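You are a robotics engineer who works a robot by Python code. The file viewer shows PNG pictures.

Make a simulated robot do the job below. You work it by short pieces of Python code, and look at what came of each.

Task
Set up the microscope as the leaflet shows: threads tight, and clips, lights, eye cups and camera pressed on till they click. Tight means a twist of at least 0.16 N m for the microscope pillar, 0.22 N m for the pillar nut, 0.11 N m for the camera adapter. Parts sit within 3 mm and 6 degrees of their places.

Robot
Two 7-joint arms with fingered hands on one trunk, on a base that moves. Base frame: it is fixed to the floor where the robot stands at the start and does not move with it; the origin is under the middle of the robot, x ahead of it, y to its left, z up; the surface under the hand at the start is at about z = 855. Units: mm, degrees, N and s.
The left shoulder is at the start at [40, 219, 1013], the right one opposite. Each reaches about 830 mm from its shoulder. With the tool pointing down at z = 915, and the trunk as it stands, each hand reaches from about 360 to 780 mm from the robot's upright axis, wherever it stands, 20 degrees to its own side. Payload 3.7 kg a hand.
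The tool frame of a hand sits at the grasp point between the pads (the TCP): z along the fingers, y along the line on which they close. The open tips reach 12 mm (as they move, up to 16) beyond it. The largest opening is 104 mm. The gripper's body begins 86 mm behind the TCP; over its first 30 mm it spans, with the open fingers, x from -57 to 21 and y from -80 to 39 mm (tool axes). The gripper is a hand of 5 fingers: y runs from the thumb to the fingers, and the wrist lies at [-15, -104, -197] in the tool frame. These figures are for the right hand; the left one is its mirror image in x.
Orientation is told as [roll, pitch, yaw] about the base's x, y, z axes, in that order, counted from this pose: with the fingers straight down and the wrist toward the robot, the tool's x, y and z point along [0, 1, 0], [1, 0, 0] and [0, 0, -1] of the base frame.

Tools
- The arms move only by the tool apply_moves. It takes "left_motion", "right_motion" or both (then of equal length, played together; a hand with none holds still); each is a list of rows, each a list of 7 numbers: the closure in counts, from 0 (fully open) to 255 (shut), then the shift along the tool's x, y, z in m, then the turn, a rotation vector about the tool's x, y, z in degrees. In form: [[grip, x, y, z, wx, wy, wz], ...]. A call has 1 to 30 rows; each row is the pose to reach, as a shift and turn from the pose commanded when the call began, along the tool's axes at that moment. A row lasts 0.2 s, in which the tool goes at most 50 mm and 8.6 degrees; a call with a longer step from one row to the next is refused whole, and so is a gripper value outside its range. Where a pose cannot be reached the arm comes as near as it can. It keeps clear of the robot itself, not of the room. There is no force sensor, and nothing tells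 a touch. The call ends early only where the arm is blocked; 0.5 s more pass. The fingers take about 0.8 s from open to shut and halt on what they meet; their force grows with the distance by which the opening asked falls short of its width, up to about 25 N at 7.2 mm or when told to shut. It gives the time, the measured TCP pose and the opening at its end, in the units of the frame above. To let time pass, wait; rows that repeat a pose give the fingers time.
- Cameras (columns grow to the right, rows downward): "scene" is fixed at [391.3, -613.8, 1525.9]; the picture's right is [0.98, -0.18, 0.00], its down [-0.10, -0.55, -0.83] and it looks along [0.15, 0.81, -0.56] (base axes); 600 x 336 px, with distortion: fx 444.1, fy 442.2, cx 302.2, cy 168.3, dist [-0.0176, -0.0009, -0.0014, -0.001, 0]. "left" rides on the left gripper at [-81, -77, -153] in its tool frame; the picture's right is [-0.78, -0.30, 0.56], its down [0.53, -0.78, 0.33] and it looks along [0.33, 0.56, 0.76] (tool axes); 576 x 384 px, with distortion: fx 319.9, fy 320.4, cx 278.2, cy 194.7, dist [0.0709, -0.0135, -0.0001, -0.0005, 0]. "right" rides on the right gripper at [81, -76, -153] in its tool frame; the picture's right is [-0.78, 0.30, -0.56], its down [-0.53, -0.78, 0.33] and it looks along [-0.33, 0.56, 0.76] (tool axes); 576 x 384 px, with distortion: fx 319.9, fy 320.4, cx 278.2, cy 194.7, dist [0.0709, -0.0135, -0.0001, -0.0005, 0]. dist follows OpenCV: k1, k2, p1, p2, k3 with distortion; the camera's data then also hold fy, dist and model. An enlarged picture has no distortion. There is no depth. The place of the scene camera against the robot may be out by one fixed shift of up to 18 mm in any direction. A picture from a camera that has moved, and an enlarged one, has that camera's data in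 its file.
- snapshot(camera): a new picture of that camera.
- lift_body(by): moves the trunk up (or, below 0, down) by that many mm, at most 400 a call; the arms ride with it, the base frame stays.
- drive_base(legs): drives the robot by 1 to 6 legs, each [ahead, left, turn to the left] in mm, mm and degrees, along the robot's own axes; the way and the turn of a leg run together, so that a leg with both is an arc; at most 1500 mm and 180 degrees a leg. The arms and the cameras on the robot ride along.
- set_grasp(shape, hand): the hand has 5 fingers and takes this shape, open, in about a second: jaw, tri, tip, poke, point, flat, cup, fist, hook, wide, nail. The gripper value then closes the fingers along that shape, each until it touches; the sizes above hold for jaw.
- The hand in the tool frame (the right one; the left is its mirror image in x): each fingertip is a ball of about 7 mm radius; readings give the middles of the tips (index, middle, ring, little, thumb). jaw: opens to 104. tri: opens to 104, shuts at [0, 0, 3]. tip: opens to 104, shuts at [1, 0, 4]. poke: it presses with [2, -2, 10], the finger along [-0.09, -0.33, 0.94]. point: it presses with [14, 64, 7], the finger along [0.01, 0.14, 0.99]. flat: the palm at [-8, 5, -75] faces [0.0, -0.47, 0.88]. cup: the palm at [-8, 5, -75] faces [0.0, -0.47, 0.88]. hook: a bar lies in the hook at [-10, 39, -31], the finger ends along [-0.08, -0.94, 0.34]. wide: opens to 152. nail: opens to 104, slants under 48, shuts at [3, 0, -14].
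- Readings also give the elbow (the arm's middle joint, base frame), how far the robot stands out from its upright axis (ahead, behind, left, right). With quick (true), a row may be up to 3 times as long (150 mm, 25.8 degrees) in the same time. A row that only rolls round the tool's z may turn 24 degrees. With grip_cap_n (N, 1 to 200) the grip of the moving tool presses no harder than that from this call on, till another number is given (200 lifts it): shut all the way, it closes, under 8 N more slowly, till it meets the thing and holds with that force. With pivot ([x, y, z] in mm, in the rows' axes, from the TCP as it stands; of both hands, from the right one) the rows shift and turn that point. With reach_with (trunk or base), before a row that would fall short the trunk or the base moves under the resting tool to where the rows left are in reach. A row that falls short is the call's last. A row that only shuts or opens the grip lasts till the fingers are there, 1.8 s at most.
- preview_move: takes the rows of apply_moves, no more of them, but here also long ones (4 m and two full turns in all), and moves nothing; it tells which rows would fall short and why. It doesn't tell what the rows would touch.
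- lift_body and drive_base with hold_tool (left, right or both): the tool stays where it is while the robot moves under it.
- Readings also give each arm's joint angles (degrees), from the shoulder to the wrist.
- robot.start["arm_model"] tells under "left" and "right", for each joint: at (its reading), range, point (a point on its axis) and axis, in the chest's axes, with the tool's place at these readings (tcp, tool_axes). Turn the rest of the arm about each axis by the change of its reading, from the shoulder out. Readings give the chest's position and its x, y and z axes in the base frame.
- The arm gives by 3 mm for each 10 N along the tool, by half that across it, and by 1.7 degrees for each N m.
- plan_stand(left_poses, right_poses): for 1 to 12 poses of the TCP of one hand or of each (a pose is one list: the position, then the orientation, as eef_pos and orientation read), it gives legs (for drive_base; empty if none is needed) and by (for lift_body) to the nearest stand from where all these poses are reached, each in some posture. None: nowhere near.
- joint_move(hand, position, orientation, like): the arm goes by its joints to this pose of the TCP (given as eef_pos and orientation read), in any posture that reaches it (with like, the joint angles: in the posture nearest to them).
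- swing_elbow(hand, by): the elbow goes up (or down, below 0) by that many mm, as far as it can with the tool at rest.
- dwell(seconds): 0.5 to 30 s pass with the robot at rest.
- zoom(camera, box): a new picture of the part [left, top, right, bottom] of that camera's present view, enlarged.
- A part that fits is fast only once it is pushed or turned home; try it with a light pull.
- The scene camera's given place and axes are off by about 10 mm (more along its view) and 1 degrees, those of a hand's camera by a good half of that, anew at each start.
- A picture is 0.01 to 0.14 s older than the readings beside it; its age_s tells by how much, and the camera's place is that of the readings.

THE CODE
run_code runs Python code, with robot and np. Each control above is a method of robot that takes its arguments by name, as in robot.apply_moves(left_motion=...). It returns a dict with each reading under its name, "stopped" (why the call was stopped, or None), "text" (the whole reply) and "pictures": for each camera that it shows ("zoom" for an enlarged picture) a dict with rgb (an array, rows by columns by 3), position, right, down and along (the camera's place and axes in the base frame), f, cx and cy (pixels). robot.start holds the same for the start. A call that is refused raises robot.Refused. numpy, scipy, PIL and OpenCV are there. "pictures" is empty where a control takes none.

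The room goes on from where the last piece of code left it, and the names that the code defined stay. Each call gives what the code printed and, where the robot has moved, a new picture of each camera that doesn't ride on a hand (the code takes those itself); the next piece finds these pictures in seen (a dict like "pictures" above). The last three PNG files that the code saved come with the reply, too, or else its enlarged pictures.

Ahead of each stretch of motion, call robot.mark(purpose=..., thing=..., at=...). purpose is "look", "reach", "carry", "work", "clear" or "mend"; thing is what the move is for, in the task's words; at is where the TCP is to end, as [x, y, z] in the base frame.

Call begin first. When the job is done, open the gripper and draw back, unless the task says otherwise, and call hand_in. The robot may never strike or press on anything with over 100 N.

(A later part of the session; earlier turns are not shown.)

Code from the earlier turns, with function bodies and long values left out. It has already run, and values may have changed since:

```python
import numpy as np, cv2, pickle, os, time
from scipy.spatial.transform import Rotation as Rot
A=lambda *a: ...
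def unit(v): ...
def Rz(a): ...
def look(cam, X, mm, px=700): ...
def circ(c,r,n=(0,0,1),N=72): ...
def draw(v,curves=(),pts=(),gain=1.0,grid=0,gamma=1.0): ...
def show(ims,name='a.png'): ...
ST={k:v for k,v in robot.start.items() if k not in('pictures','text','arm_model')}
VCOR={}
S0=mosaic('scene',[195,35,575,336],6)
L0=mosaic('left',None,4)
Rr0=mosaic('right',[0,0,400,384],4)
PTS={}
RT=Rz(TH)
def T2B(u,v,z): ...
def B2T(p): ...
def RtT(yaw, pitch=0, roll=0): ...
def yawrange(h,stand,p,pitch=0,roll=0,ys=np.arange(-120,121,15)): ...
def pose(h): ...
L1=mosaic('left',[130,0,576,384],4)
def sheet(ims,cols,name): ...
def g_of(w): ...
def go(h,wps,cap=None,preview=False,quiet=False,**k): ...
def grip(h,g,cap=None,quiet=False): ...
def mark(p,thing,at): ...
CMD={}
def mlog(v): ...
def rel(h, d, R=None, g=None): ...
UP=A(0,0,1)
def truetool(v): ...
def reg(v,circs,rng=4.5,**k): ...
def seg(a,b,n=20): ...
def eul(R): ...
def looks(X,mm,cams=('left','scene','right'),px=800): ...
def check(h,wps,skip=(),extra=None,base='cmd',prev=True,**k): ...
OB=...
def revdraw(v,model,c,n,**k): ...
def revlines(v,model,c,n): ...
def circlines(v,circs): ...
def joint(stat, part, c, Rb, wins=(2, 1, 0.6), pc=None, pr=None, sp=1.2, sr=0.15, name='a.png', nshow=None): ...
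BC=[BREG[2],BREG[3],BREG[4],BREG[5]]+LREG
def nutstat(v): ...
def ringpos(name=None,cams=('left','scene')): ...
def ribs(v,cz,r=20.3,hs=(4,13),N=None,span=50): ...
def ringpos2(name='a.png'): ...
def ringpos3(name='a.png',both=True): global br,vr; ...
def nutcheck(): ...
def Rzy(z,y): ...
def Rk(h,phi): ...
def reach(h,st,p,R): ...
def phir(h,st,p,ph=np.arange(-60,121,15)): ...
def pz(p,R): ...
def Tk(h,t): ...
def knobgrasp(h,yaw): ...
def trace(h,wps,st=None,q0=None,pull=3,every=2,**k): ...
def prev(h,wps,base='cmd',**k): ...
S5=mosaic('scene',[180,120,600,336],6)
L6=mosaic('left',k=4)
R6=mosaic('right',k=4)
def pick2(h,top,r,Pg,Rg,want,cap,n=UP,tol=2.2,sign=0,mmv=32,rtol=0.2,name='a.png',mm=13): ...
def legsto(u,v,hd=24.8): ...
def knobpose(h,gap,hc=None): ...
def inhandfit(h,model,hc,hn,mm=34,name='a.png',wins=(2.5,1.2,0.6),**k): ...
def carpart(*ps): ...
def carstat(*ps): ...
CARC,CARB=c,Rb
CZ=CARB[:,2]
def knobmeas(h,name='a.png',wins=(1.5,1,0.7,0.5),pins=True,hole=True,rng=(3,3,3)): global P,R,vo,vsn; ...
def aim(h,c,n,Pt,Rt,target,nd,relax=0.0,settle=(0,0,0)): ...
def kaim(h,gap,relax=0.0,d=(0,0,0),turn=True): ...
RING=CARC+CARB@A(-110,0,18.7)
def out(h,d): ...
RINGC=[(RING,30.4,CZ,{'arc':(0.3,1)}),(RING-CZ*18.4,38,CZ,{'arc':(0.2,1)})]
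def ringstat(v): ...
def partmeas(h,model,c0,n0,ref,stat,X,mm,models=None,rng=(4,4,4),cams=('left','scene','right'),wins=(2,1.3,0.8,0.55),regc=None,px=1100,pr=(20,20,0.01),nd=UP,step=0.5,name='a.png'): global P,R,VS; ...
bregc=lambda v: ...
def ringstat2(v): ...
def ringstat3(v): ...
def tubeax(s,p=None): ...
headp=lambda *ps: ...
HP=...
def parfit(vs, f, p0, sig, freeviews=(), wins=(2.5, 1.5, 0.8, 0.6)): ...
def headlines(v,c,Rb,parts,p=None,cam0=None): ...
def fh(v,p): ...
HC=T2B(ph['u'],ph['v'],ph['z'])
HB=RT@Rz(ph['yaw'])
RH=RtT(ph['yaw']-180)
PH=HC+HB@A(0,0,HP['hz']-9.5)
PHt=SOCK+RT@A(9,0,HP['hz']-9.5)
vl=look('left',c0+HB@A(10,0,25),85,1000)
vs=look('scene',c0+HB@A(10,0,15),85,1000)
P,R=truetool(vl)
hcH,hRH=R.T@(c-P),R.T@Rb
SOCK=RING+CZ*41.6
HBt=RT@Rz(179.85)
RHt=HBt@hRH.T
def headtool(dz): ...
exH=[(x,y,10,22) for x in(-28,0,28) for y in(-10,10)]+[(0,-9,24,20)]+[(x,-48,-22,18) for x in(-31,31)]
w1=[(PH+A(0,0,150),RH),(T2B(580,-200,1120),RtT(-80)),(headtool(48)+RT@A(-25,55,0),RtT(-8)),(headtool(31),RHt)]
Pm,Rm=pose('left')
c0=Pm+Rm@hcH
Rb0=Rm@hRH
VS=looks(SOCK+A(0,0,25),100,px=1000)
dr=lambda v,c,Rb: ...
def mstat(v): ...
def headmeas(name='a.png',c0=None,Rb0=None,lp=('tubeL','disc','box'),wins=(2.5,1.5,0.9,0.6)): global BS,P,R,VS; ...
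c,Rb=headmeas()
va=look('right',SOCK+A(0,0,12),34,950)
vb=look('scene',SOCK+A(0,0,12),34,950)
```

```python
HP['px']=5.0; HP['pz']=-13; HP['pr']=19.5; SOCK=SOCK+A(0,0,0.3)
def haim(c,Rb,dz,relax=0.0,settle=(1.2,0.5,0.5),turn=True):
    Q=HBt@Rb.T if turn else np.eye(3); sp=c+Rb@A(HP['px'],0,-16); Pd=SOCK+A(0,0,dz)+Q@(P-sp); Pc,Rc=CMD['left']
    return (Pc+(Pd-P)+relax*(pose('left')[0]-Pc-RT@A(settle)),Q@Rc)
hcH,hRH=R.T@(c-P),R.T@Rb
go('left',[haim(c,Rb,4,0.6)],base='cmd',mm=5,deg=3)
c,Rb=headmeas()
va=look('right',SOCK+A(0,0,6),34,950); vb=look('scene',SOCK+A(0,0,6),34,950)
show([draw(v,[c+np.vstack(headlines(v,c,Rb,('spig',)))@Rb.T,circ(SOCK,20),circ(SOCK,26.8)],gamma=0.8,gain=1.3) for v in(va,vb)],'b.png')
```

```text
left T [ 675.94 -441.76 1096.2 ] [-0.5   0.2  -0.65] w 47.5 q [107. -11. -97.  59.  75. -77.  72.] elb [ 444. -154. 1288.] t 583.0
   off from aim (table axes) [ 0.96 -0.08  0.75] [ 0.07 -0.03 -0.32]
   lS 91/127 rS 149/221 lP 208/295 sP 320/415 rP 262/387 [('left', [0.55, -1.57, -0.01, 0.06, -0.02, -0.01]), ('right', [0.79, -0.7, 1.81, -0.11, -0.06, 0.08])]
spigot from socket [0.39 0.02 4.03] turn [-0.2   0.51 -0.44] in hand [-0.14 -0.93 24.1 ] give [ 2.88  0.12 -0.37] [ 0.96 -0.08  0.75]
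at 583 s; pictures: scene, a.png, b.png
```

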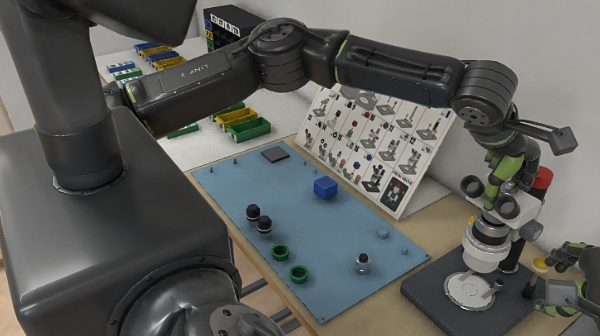

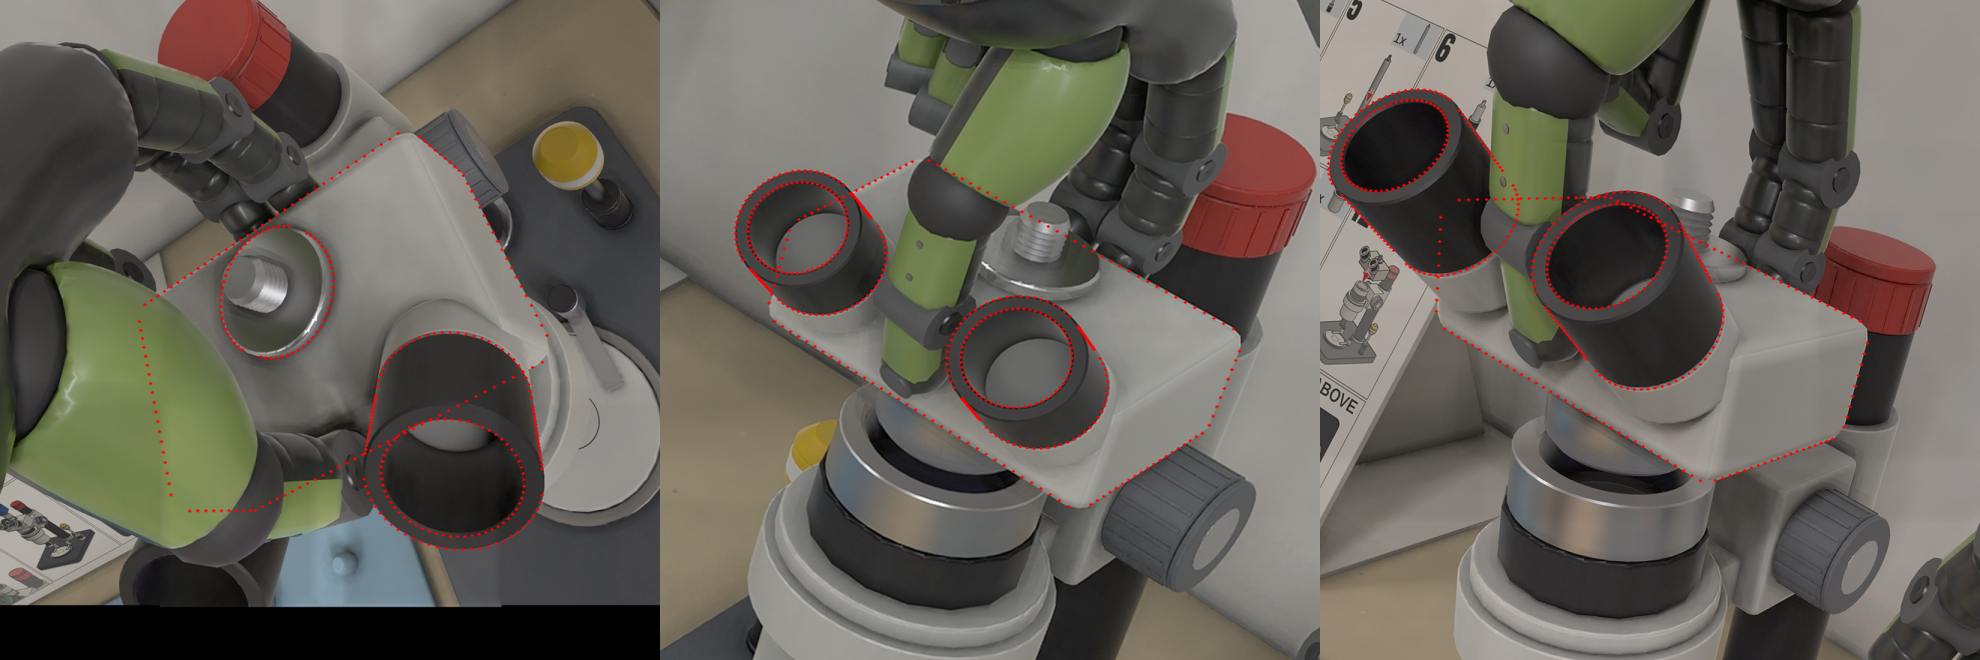

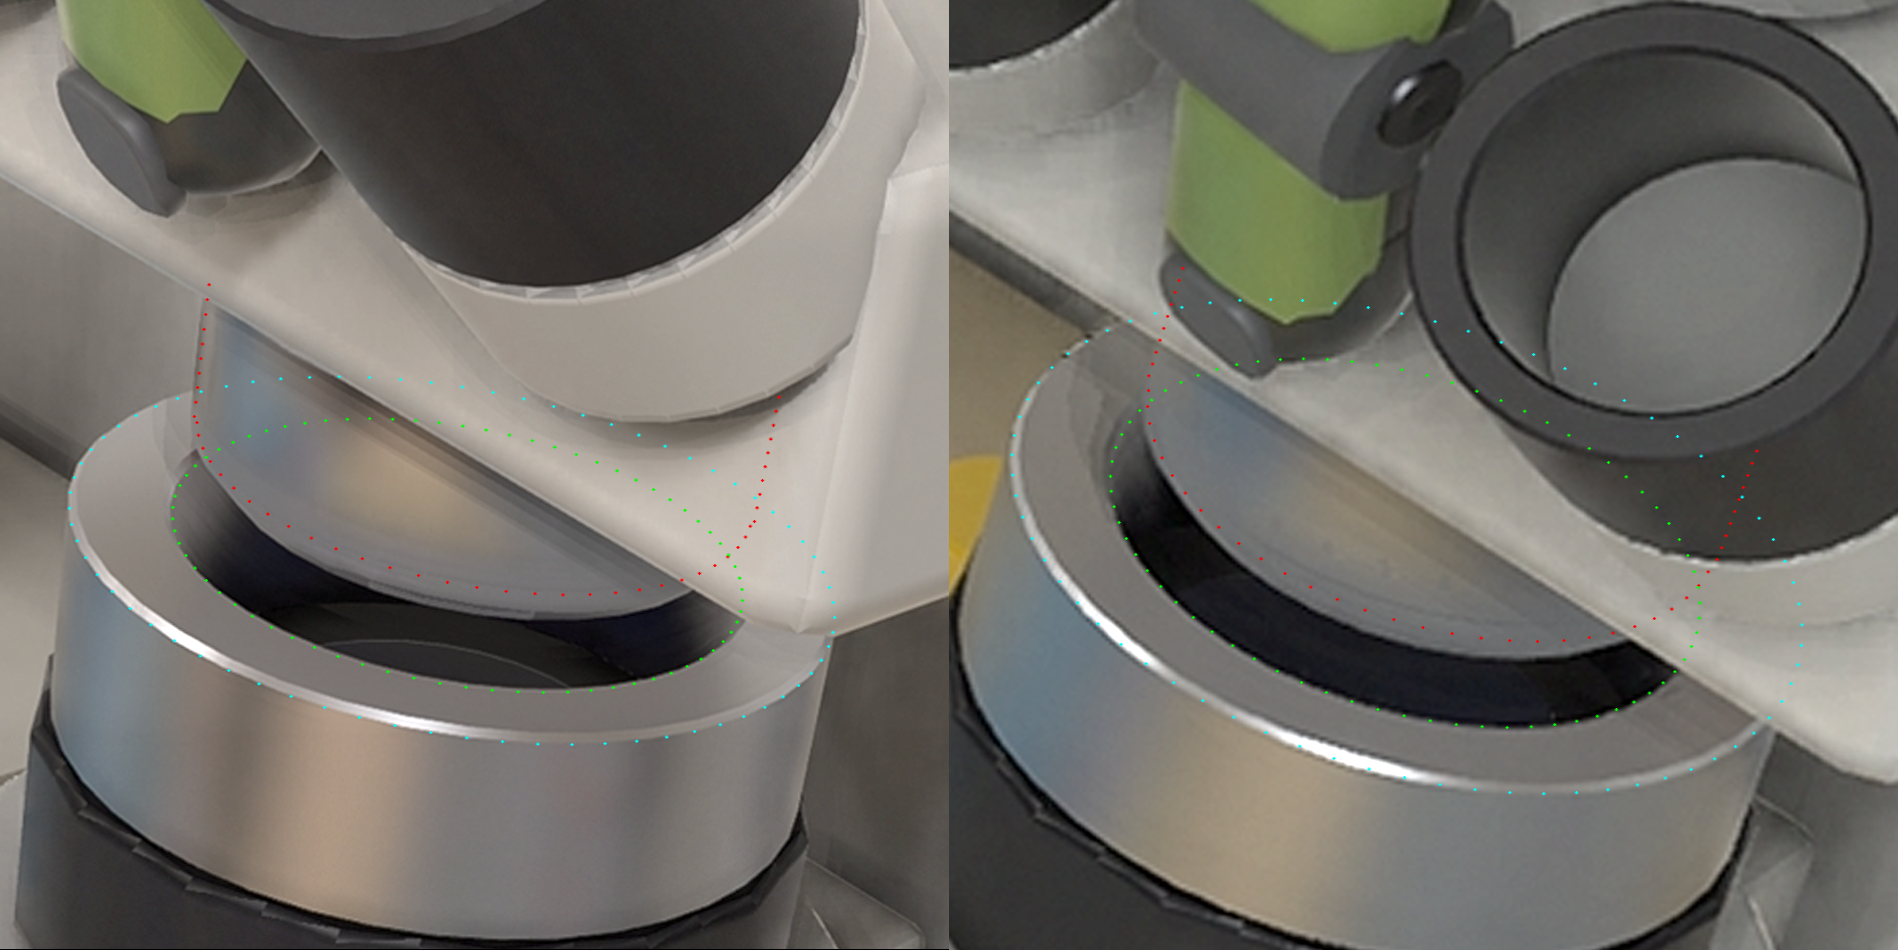

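```python
w=haim(c,Rb,-6.5,0.0,turn=False); w=(w[0],Rz(0.4)@w[1])
go('left',[w],base='cmd',mm=4)
gv=(pose('left')[0]-CMD['left'][0])[2]
if gv<2.0:
    go('left',[rel('left',(0,0,-10.6))],base='cmd',mm=4)
c,Rb=headmeas()
```

```text
left T [ 675.51 -439.58 1085.6 ] [-0.5   0.4  -0.15] w 47.5 q [104. -11. -93.  59.  70. -79.  73.] elb [ 453. -153. 1272.] t 584.0
   off from aim (table axes) [0.93 2.12 0.68] [ 0.07  0.17 -0.22]
left T [ 675.32 -442.14 1075.  ] [-0.4   0.4   0.05] w 47.5 q [103. -11. -94.  60.  69. -79.  74.] elb [ 452. -150. 1266.] t 585.2
   off from aim (table axes) [ 0.74 -0.44  0.68] [ 0.17  0.17 -0.02]
   lS 88/121 rS 147/219 lP 199/293 sP 316/412 rP 283/386 [('left', [-0.93, -2.4, 0.78, 0.1, 0.0, 0.06]), ('right', [0.49, -0.65, 1.98, -0.11, -0.04, 0.1])]
spigot from socket [ -0.45  -0.09 -16.01] turn [0.08 0.51 0.21] in hand [-0.08 -1.01 24.14] give [ 2.48 -0.05  0.76] [ 0.74 -0.44  0.68]
at 585 s; pictures: scene, a.png
```

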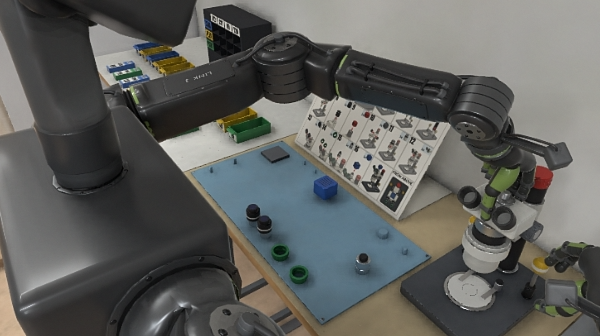

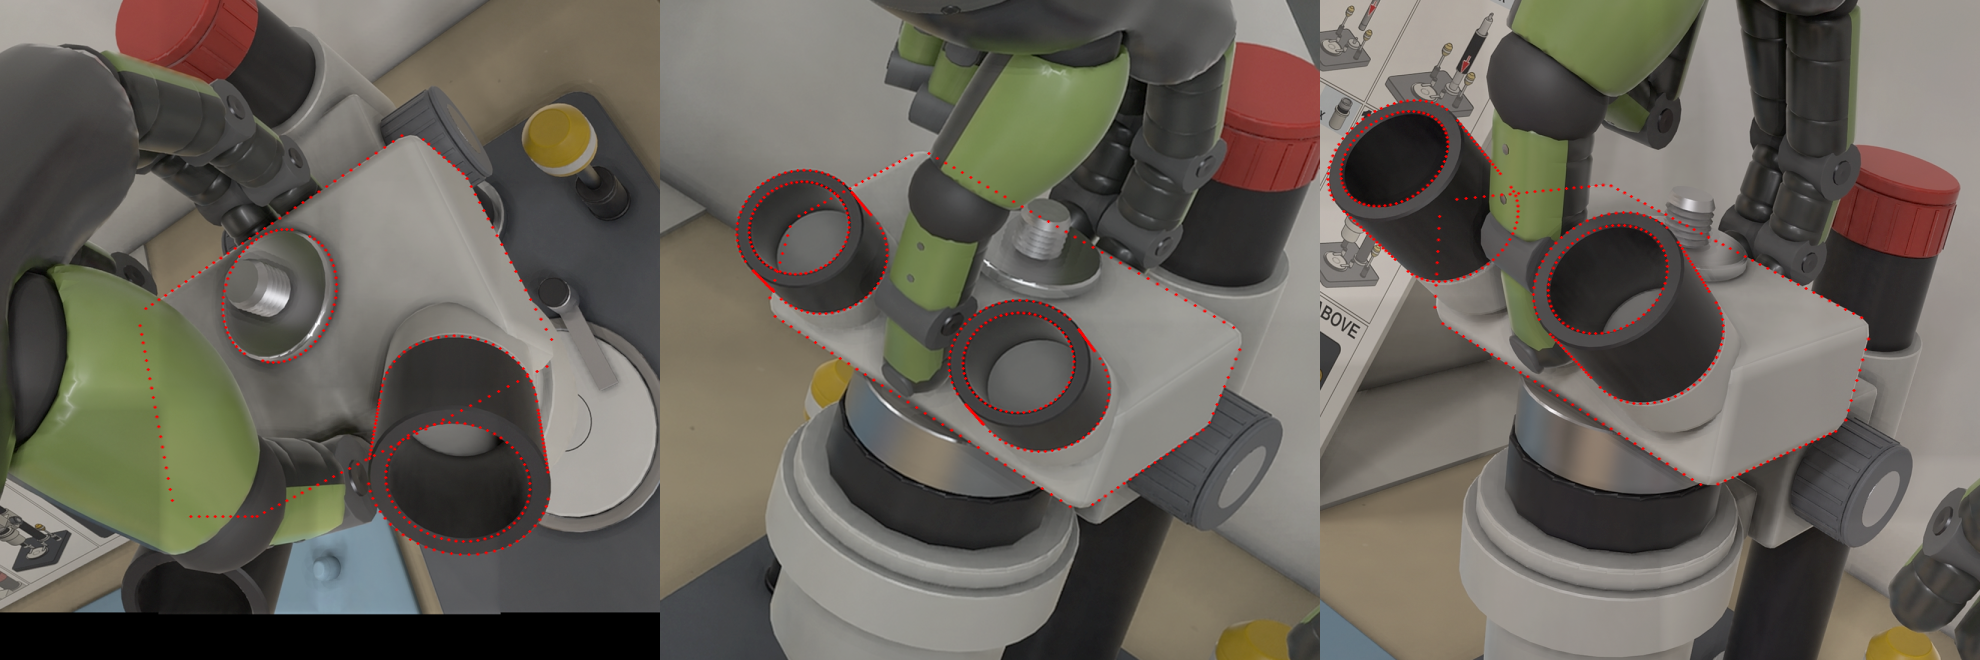

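```python
go('left',[rel('left',(0,0,-1.5))],base='cmd',mm=4)
mark('clear','head',CMD['left'][0]+A(0,0,80))
grip('left',g_of(71),quiet=True)
hcH=hcH+A(0,0,-0.3)
HC2,HB2=headmeas()
E1=PTS['ey1']-A(0,0,48.3)
ims=[v.around(PTS['ey2']+RT@A(0,20,-22),52,660).img for v in(L6,S5,R6)]+[v.around(PTS['cup1']+RT@A(0,0,-8),28,660).img for v in(S5,R6,vl if False else S0)]
sheet([draw(type('x',(),{'img':i}),gamma=0.65) for i in ims],3,'b.png')
```

```text
left T [ 675.19 -442.19 1074.9 ] [-0.6   0.1  -0.15] w 47.7 q [103. -11. -94.  60.  69. -78.  74.] elb [ 452. -150. 1266.] t 585.6
   off from aim (table axes) [ 0.61 -0.48  2.08] [-0.03 -0.13 -0.22]
   lS 43/104 rS 88/185 lP 190/291 sP 122/241 rP 267/377 [('left', [0.68, 1.64, 2.62, 0.37, 0.12, -0.17]), ('right', [-3.54, 2.55, 3.62, 0.2, 0.39, -0.19])]
spigot from socket [ -0.34   1.03 -19.24] turn [-0.21 -0.08  1.28] in hand [-0.37 -0.36 22.55] give [ 1.76  1.63 -2.51] [ 1.36  1.15 -0.62]
at 587 s; pictures: scene, a.png, b.png
```

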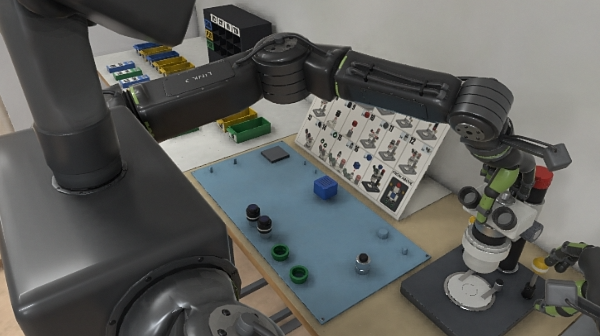

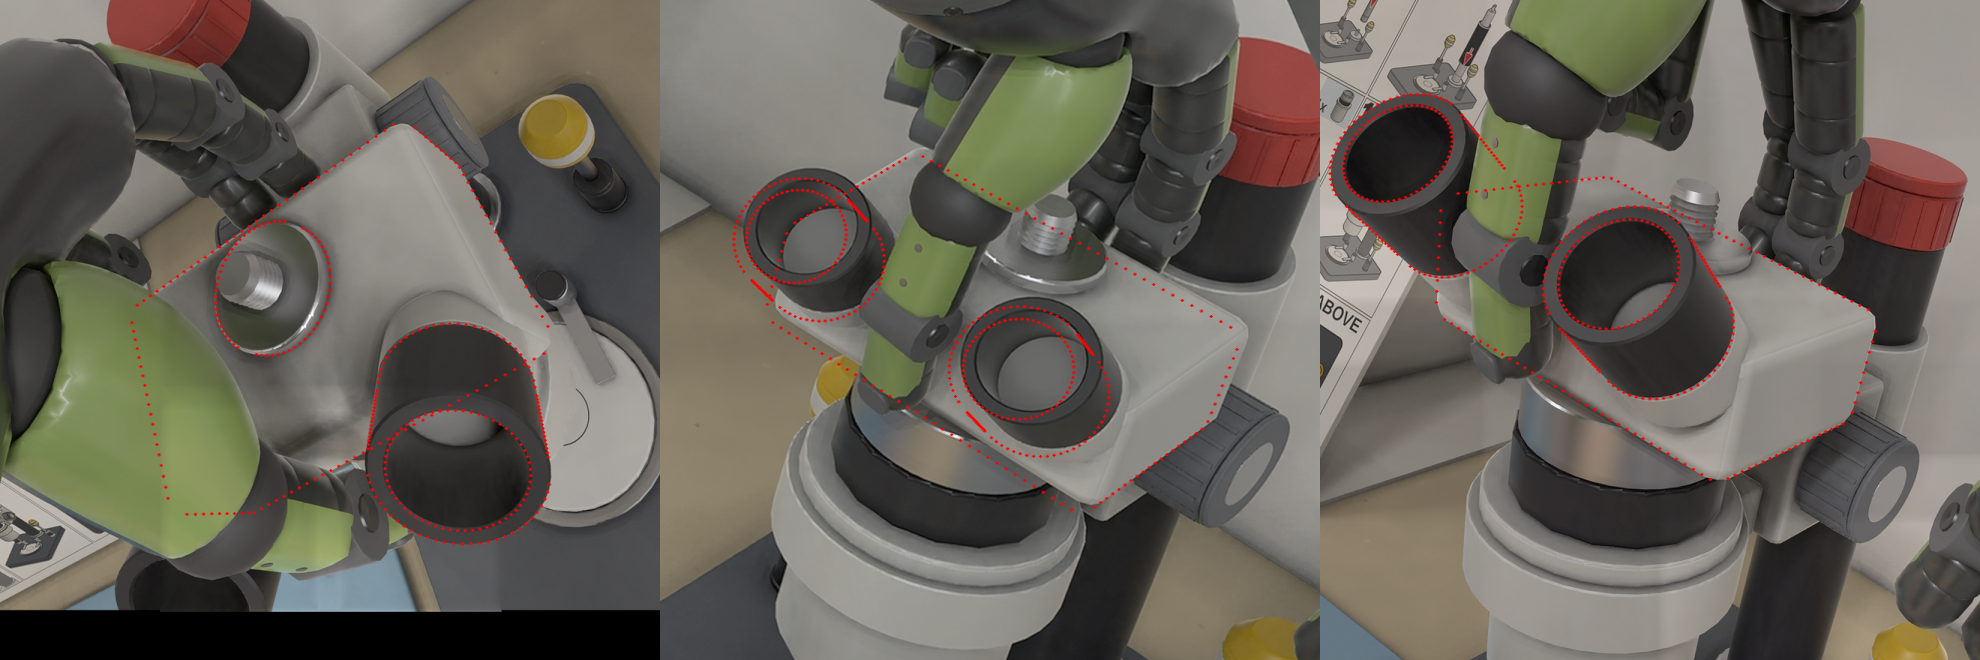

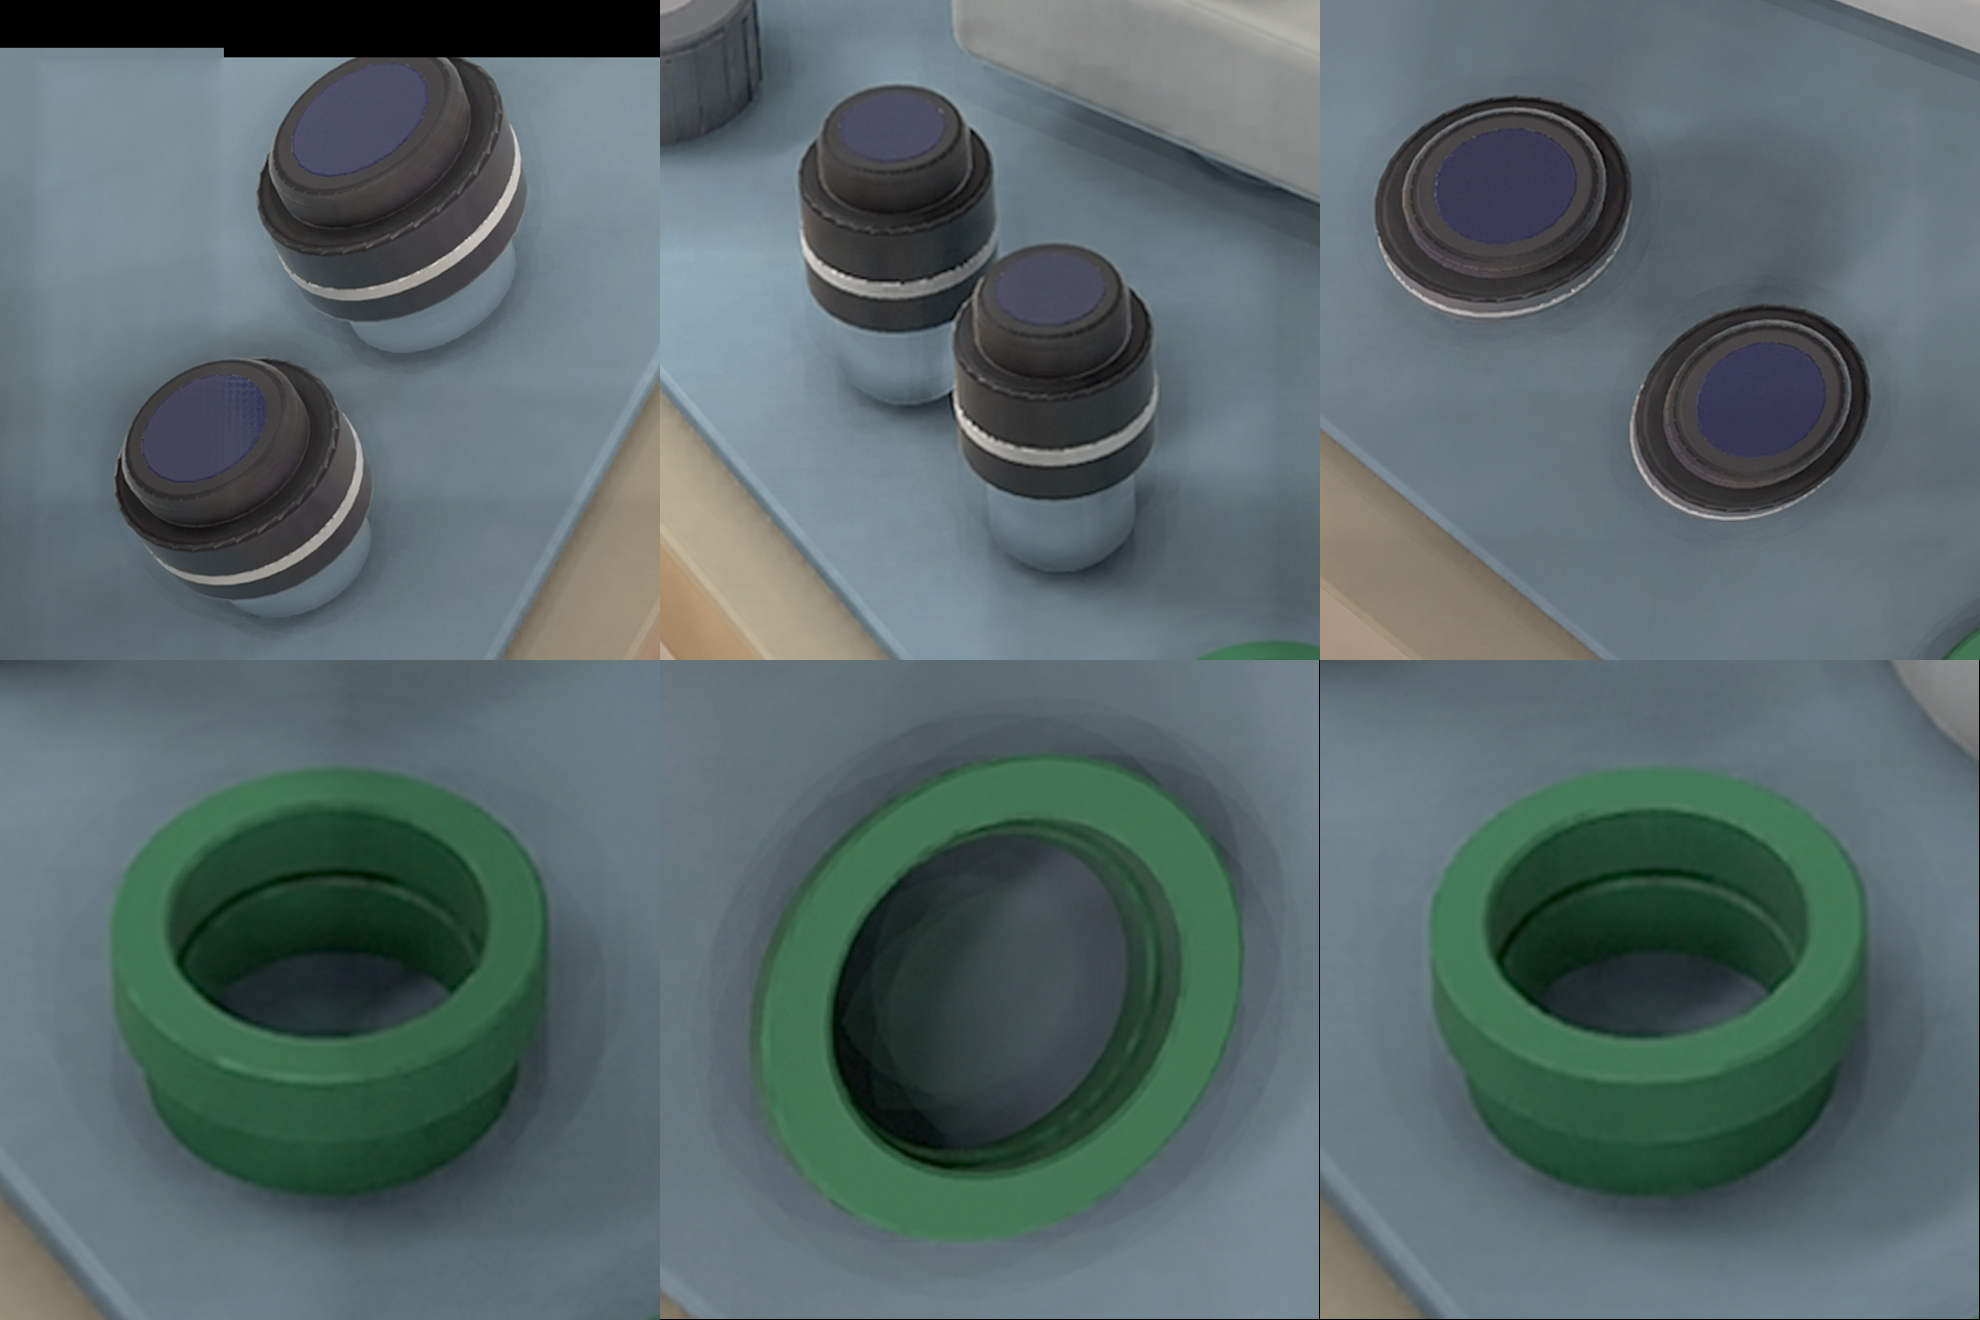

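```python
for b in BS: VCOR.pop(b.key,None)
HC2,HB2=headmeas(c0=c,Rb0=Rb,wins=(2,1.3,0.8,0.6))
EYE=[('c',48.3,8.45,'all'),('c',47.6,11.6,'far'),('l',22,38,15.0),('c',20.2,15,'near'),('c',26,15.2,'near'),('c',28.3,15.2,'near'),('l',4,12,11.55),('c',2.2,11.4,'near'),('c',39.8,14.8,'far')]
CUP=[('c',15.9,13.4,'all'),('c',15.6,18.0,'far'),('l',10,15,18.0),('c',9,18,'near'),('c',0.3,15.8,'near')]
E0={k:A(PTS[k][0],PTS[k][1],854.3) for k in('ey1','ey2','cup1','cup2')}
ims=[revdraw(v.around(E0[k]+A(0,0,25),34,660),EYE,E0[k],UP,gamma=0.65) for v,k in((L6,'ey1'),(S5,'ey2'),(R6,'ey2'))]+[revdraw(v.around(E0['cup1']+A(0,0,8),28,660),CUP,E0['cup1'],UP,gamma=0.65) for v in(S5,R6,L1)]
sheet(ims,3,'b.png')
```

```text
lS 89/122 rS 144/217 lP 206/295 sP 318/401 rP 259/373 [('left', [0.42, -1.22, 0.43, 0.12, 0.02, -0.01]), ('right', [0.4, -0.62, 1.92, -0.1, -0.04, 0.09])]
spigot from socket [ -0.43  -0.23 -15.86] turn [0.04 0.47 1.42] in hand [-0.48 -0.72 22.09] give [2.26 0.32 0.35] [ 1.36  1.15 -0.62]
at 587 s; pictures: a.png, b.png
```

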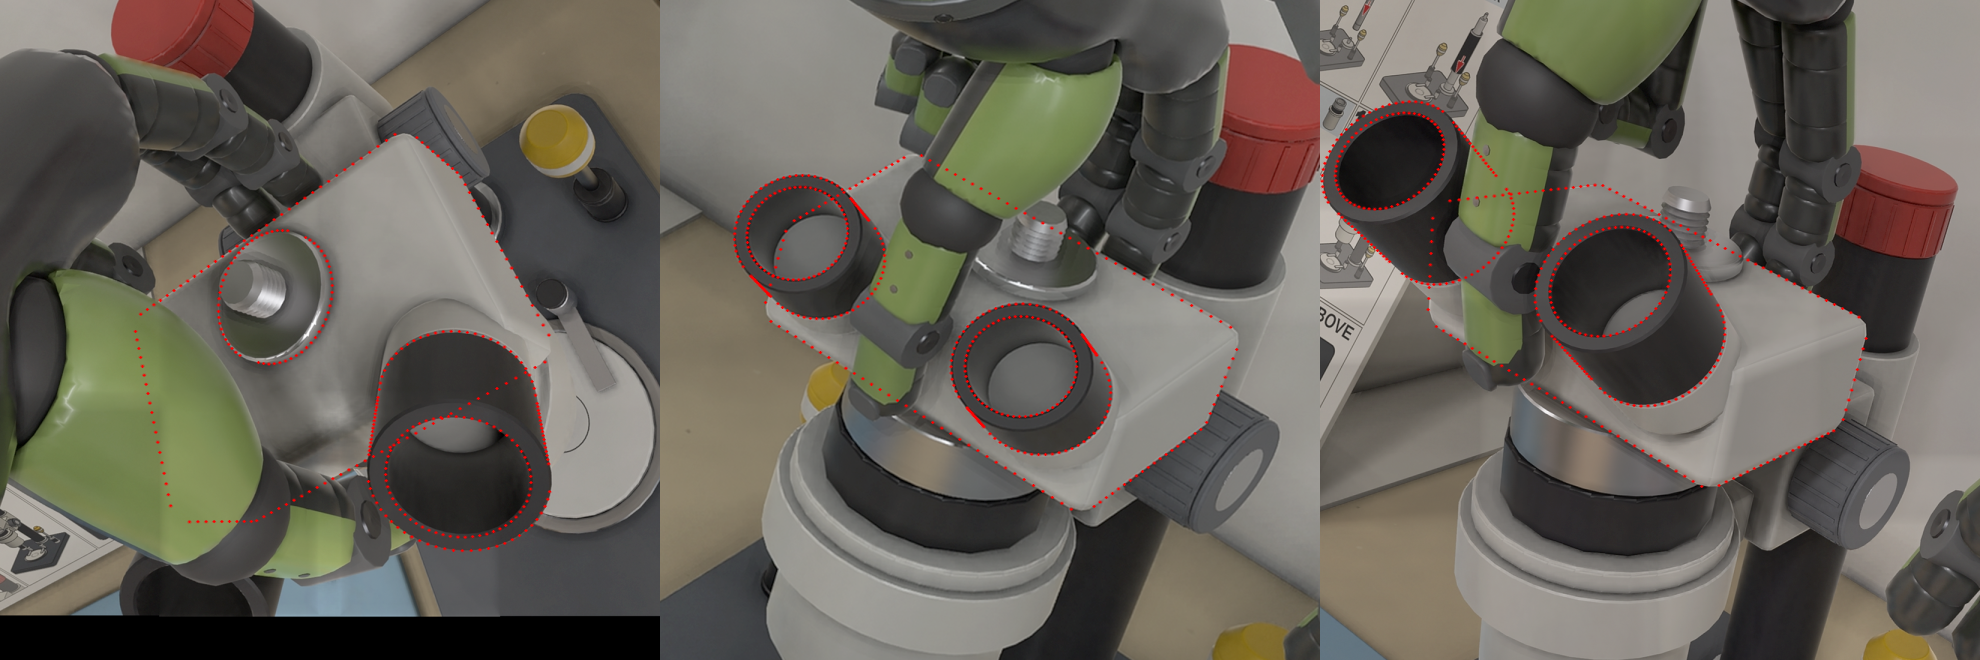

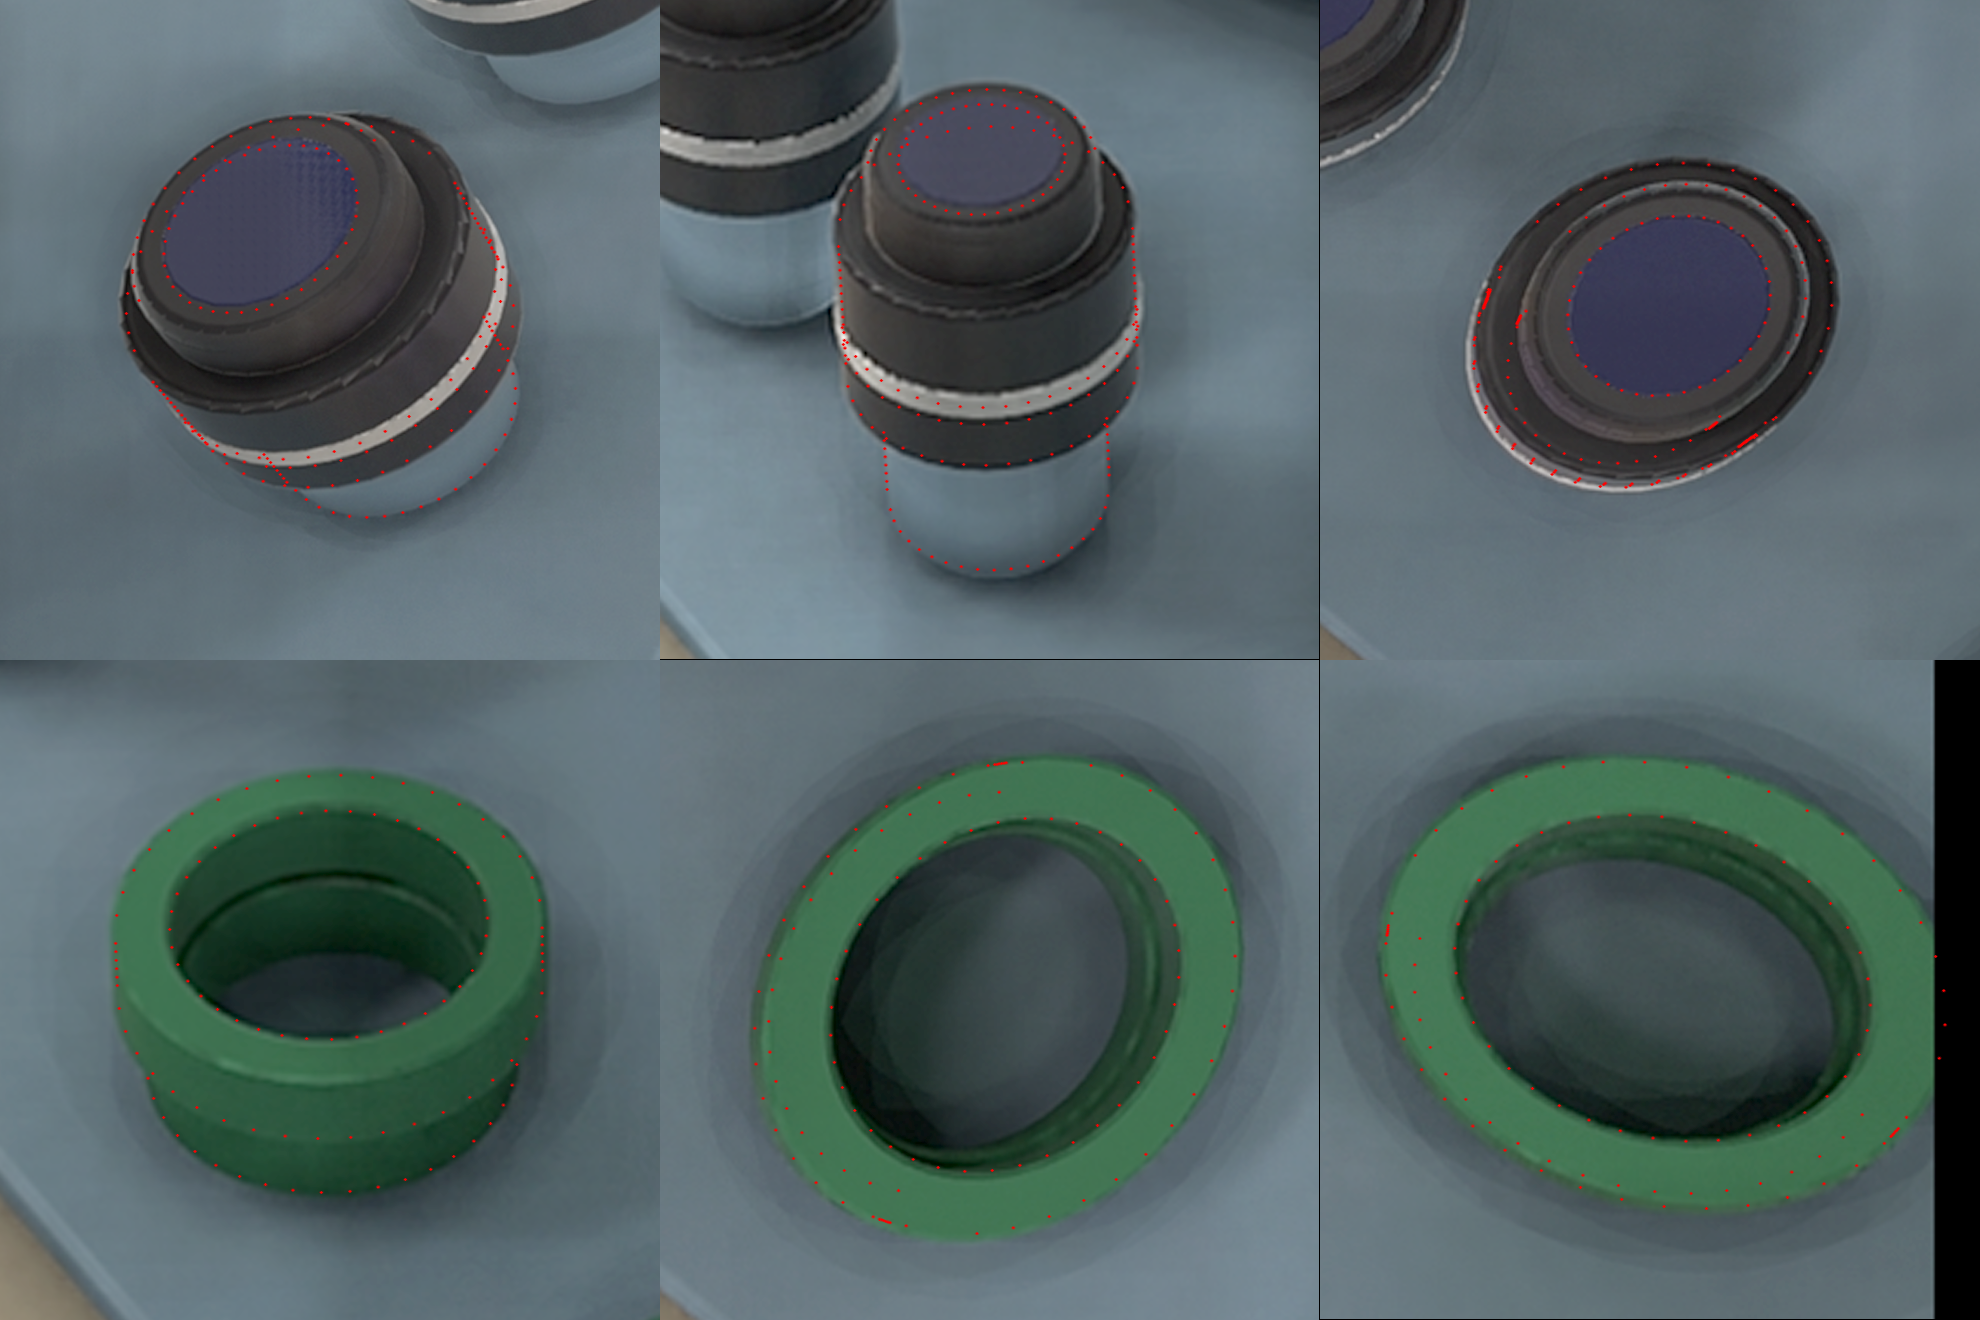

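```python
EYE=[('c',49,8.45,'all'),('c',48.2,11.7,'far'),('l',22,38,15.4),('c',20.3,15.3,'near'),('c',27,15.6,'near'),('c',29.6,15.6,'near'),('l',4,12,11.65),('c',1.8,11.5,'near')]
CUP=[('c',16,13.4,'all'),('c',15.7,18.3,'far'),('l',10,15,18.4),('c',9,18.3,'near'),('c',0.3,15.8,'near')]
CP=dict(u=660,v=-40,z=862,yaw=0,hx=21,hy=21,hz=31,br=3,sl=13,sw=1.0,sp=5.5)
def boxsil(cam,h,r,h0,zc):
    out=[]; o=A(0,0,h[2])
    for ax in range(3):
        i,j=[k for k in range(3) if k!=ax]
        for si in(-1,1):
            for sj in(-1,1):
                e=o.copy(); e[i]+=si*(h[i]-r); e[j]+=sj*(h[j]-r); e0=A(0,0,zc); e0[i]+=si*(h0[i]-2); e0[j]+=sj*(h0[j]-2); d=cam-e0
                if (d[i]*si>0)==(d[j]*sj>0): continue
                nn=np.zeros(3); nn[i]=abs(d[j])*si; nn[j]=abs(d[i])*sj; nn=unit(nn); a=np.zeros(3); a[ax]=h0[ax]-4
                out.append(seg(e+r*nn-a,e+r*nn+a,16))
    return out
def camlines(cam,p,slots=True):
    out=boxsil(cam,A(p['hx'],p['hy'],p['hz']/2),p['br'],A(21,21,15.5),15.5)
    if slots: out+=[seg((k*p['sp']+s*p['sw'],-10,p['hz']),(k*p['sp']+s*p['sw'],10,p['hz']),10) for k in(-2,-1,0,1,2) for s in(-1,1)]
    return out
Xc=T2B(660,-40,880); cv_=[v.around(Xc,45,660) for v in(S5,R6,L0,L1,Rr0)]+[look('scene',Xc,45,660)]
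def fc(v,p):
    c=T2B(p['u'],p['v'],p['z']); Rb=RT@Rz(p['yaw']); return [c+pl@Rb.T for pl in camlines(RT.T@(v.p0-T2B(660,-40,862)),p)]
sheet([draw(v,[np.vstack(fc(v,CP))],gamma=0.7,grid=100) for v in cv_],3,'a.png')
TN=HB2@A(0.7071,0,0.7071); TM={'R':HC2+HB2@tubeax(1)[0],'L':HC2+HB2@tubeax(-1)[0]}; STUD=HC2+HB2@A(HP['sx'],0,HP['sz']); print({k:B2T(x) for k,x in TM.items()},B2T(TN),B2T(STUD))
def Rtube(roll): return RtT(0,45)@Rz(roll)
def rollr(h,st,p): return ''.join(('#' if a else '0') if reach(h,st,p,Rtube(a)) else ('.' if a else '|') for a in range(-90,91,15))
for st in[(60,-290,24.8,1203),(25,-290,24.8,1203),(25,-230,24.8,1203)]:
    print(st,'L tubeR',rollr('left',st,(610,-473,1115)),rollr('left',st,(580,-473,1145)),'L tubeL',rollr('left',st,(580,-411,1145)))
    print('   L ey1',yawrange('left',st,(447,-33,890)),'cup2',yawrange('left',st,(439,-220,870)),'cam',yawrange('left',st,(660,-40,885)),'top',yawrange('left',st,(683,-442,1170)))
    print('   R adap',yawrange('right',st,(555,-275,880)),'cam',yawrange('right',st,(660,-40,885)),'stud',yawrange('right',st,(683,-442,1125)),'top',yawrange('right',st,(683,-442,1170)))
```

```text
{'R': array([ 625.16, -474.21, 1101.76]), 'L': array([ 623.78, -412.25, 1101.81])} [-0.7  -0.02  0.71] [ 683.31 -441.92 1099.7 ]
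(60, -290, 24.8, 1203) L tubeR .....#0###### .....#0###### L tubeL ...###0######
   L ey1 ########0######## cup2 ########0######## cam ..######0#######. top ......#.|........
   R adap .#######0######## cam ........|........ stud ..######0######.. top ...#####0#####...
(25, -290, 24.8, 1203) L tubeR .....#0###### .....#0###### L tubeL ...###0######
   L ey1 ########0######## cup2 ########0######## cam ...#####0######.. top ........|........
   R adap ..######0######## cam ........|........ stud ...#####0####.... top ....####0####....
(25, -230, 24.8, 1203) L tubeR ......|###### ......|###### L tubeL .....#0######
   L ey1 ########0######## cup2 ########0######## cam ...#####0######.. top ........|........
   R adap ########0######## cam ........|........ stud ...#####0####.... top ...#####0####....
at 587 s; pictures: a.png
```

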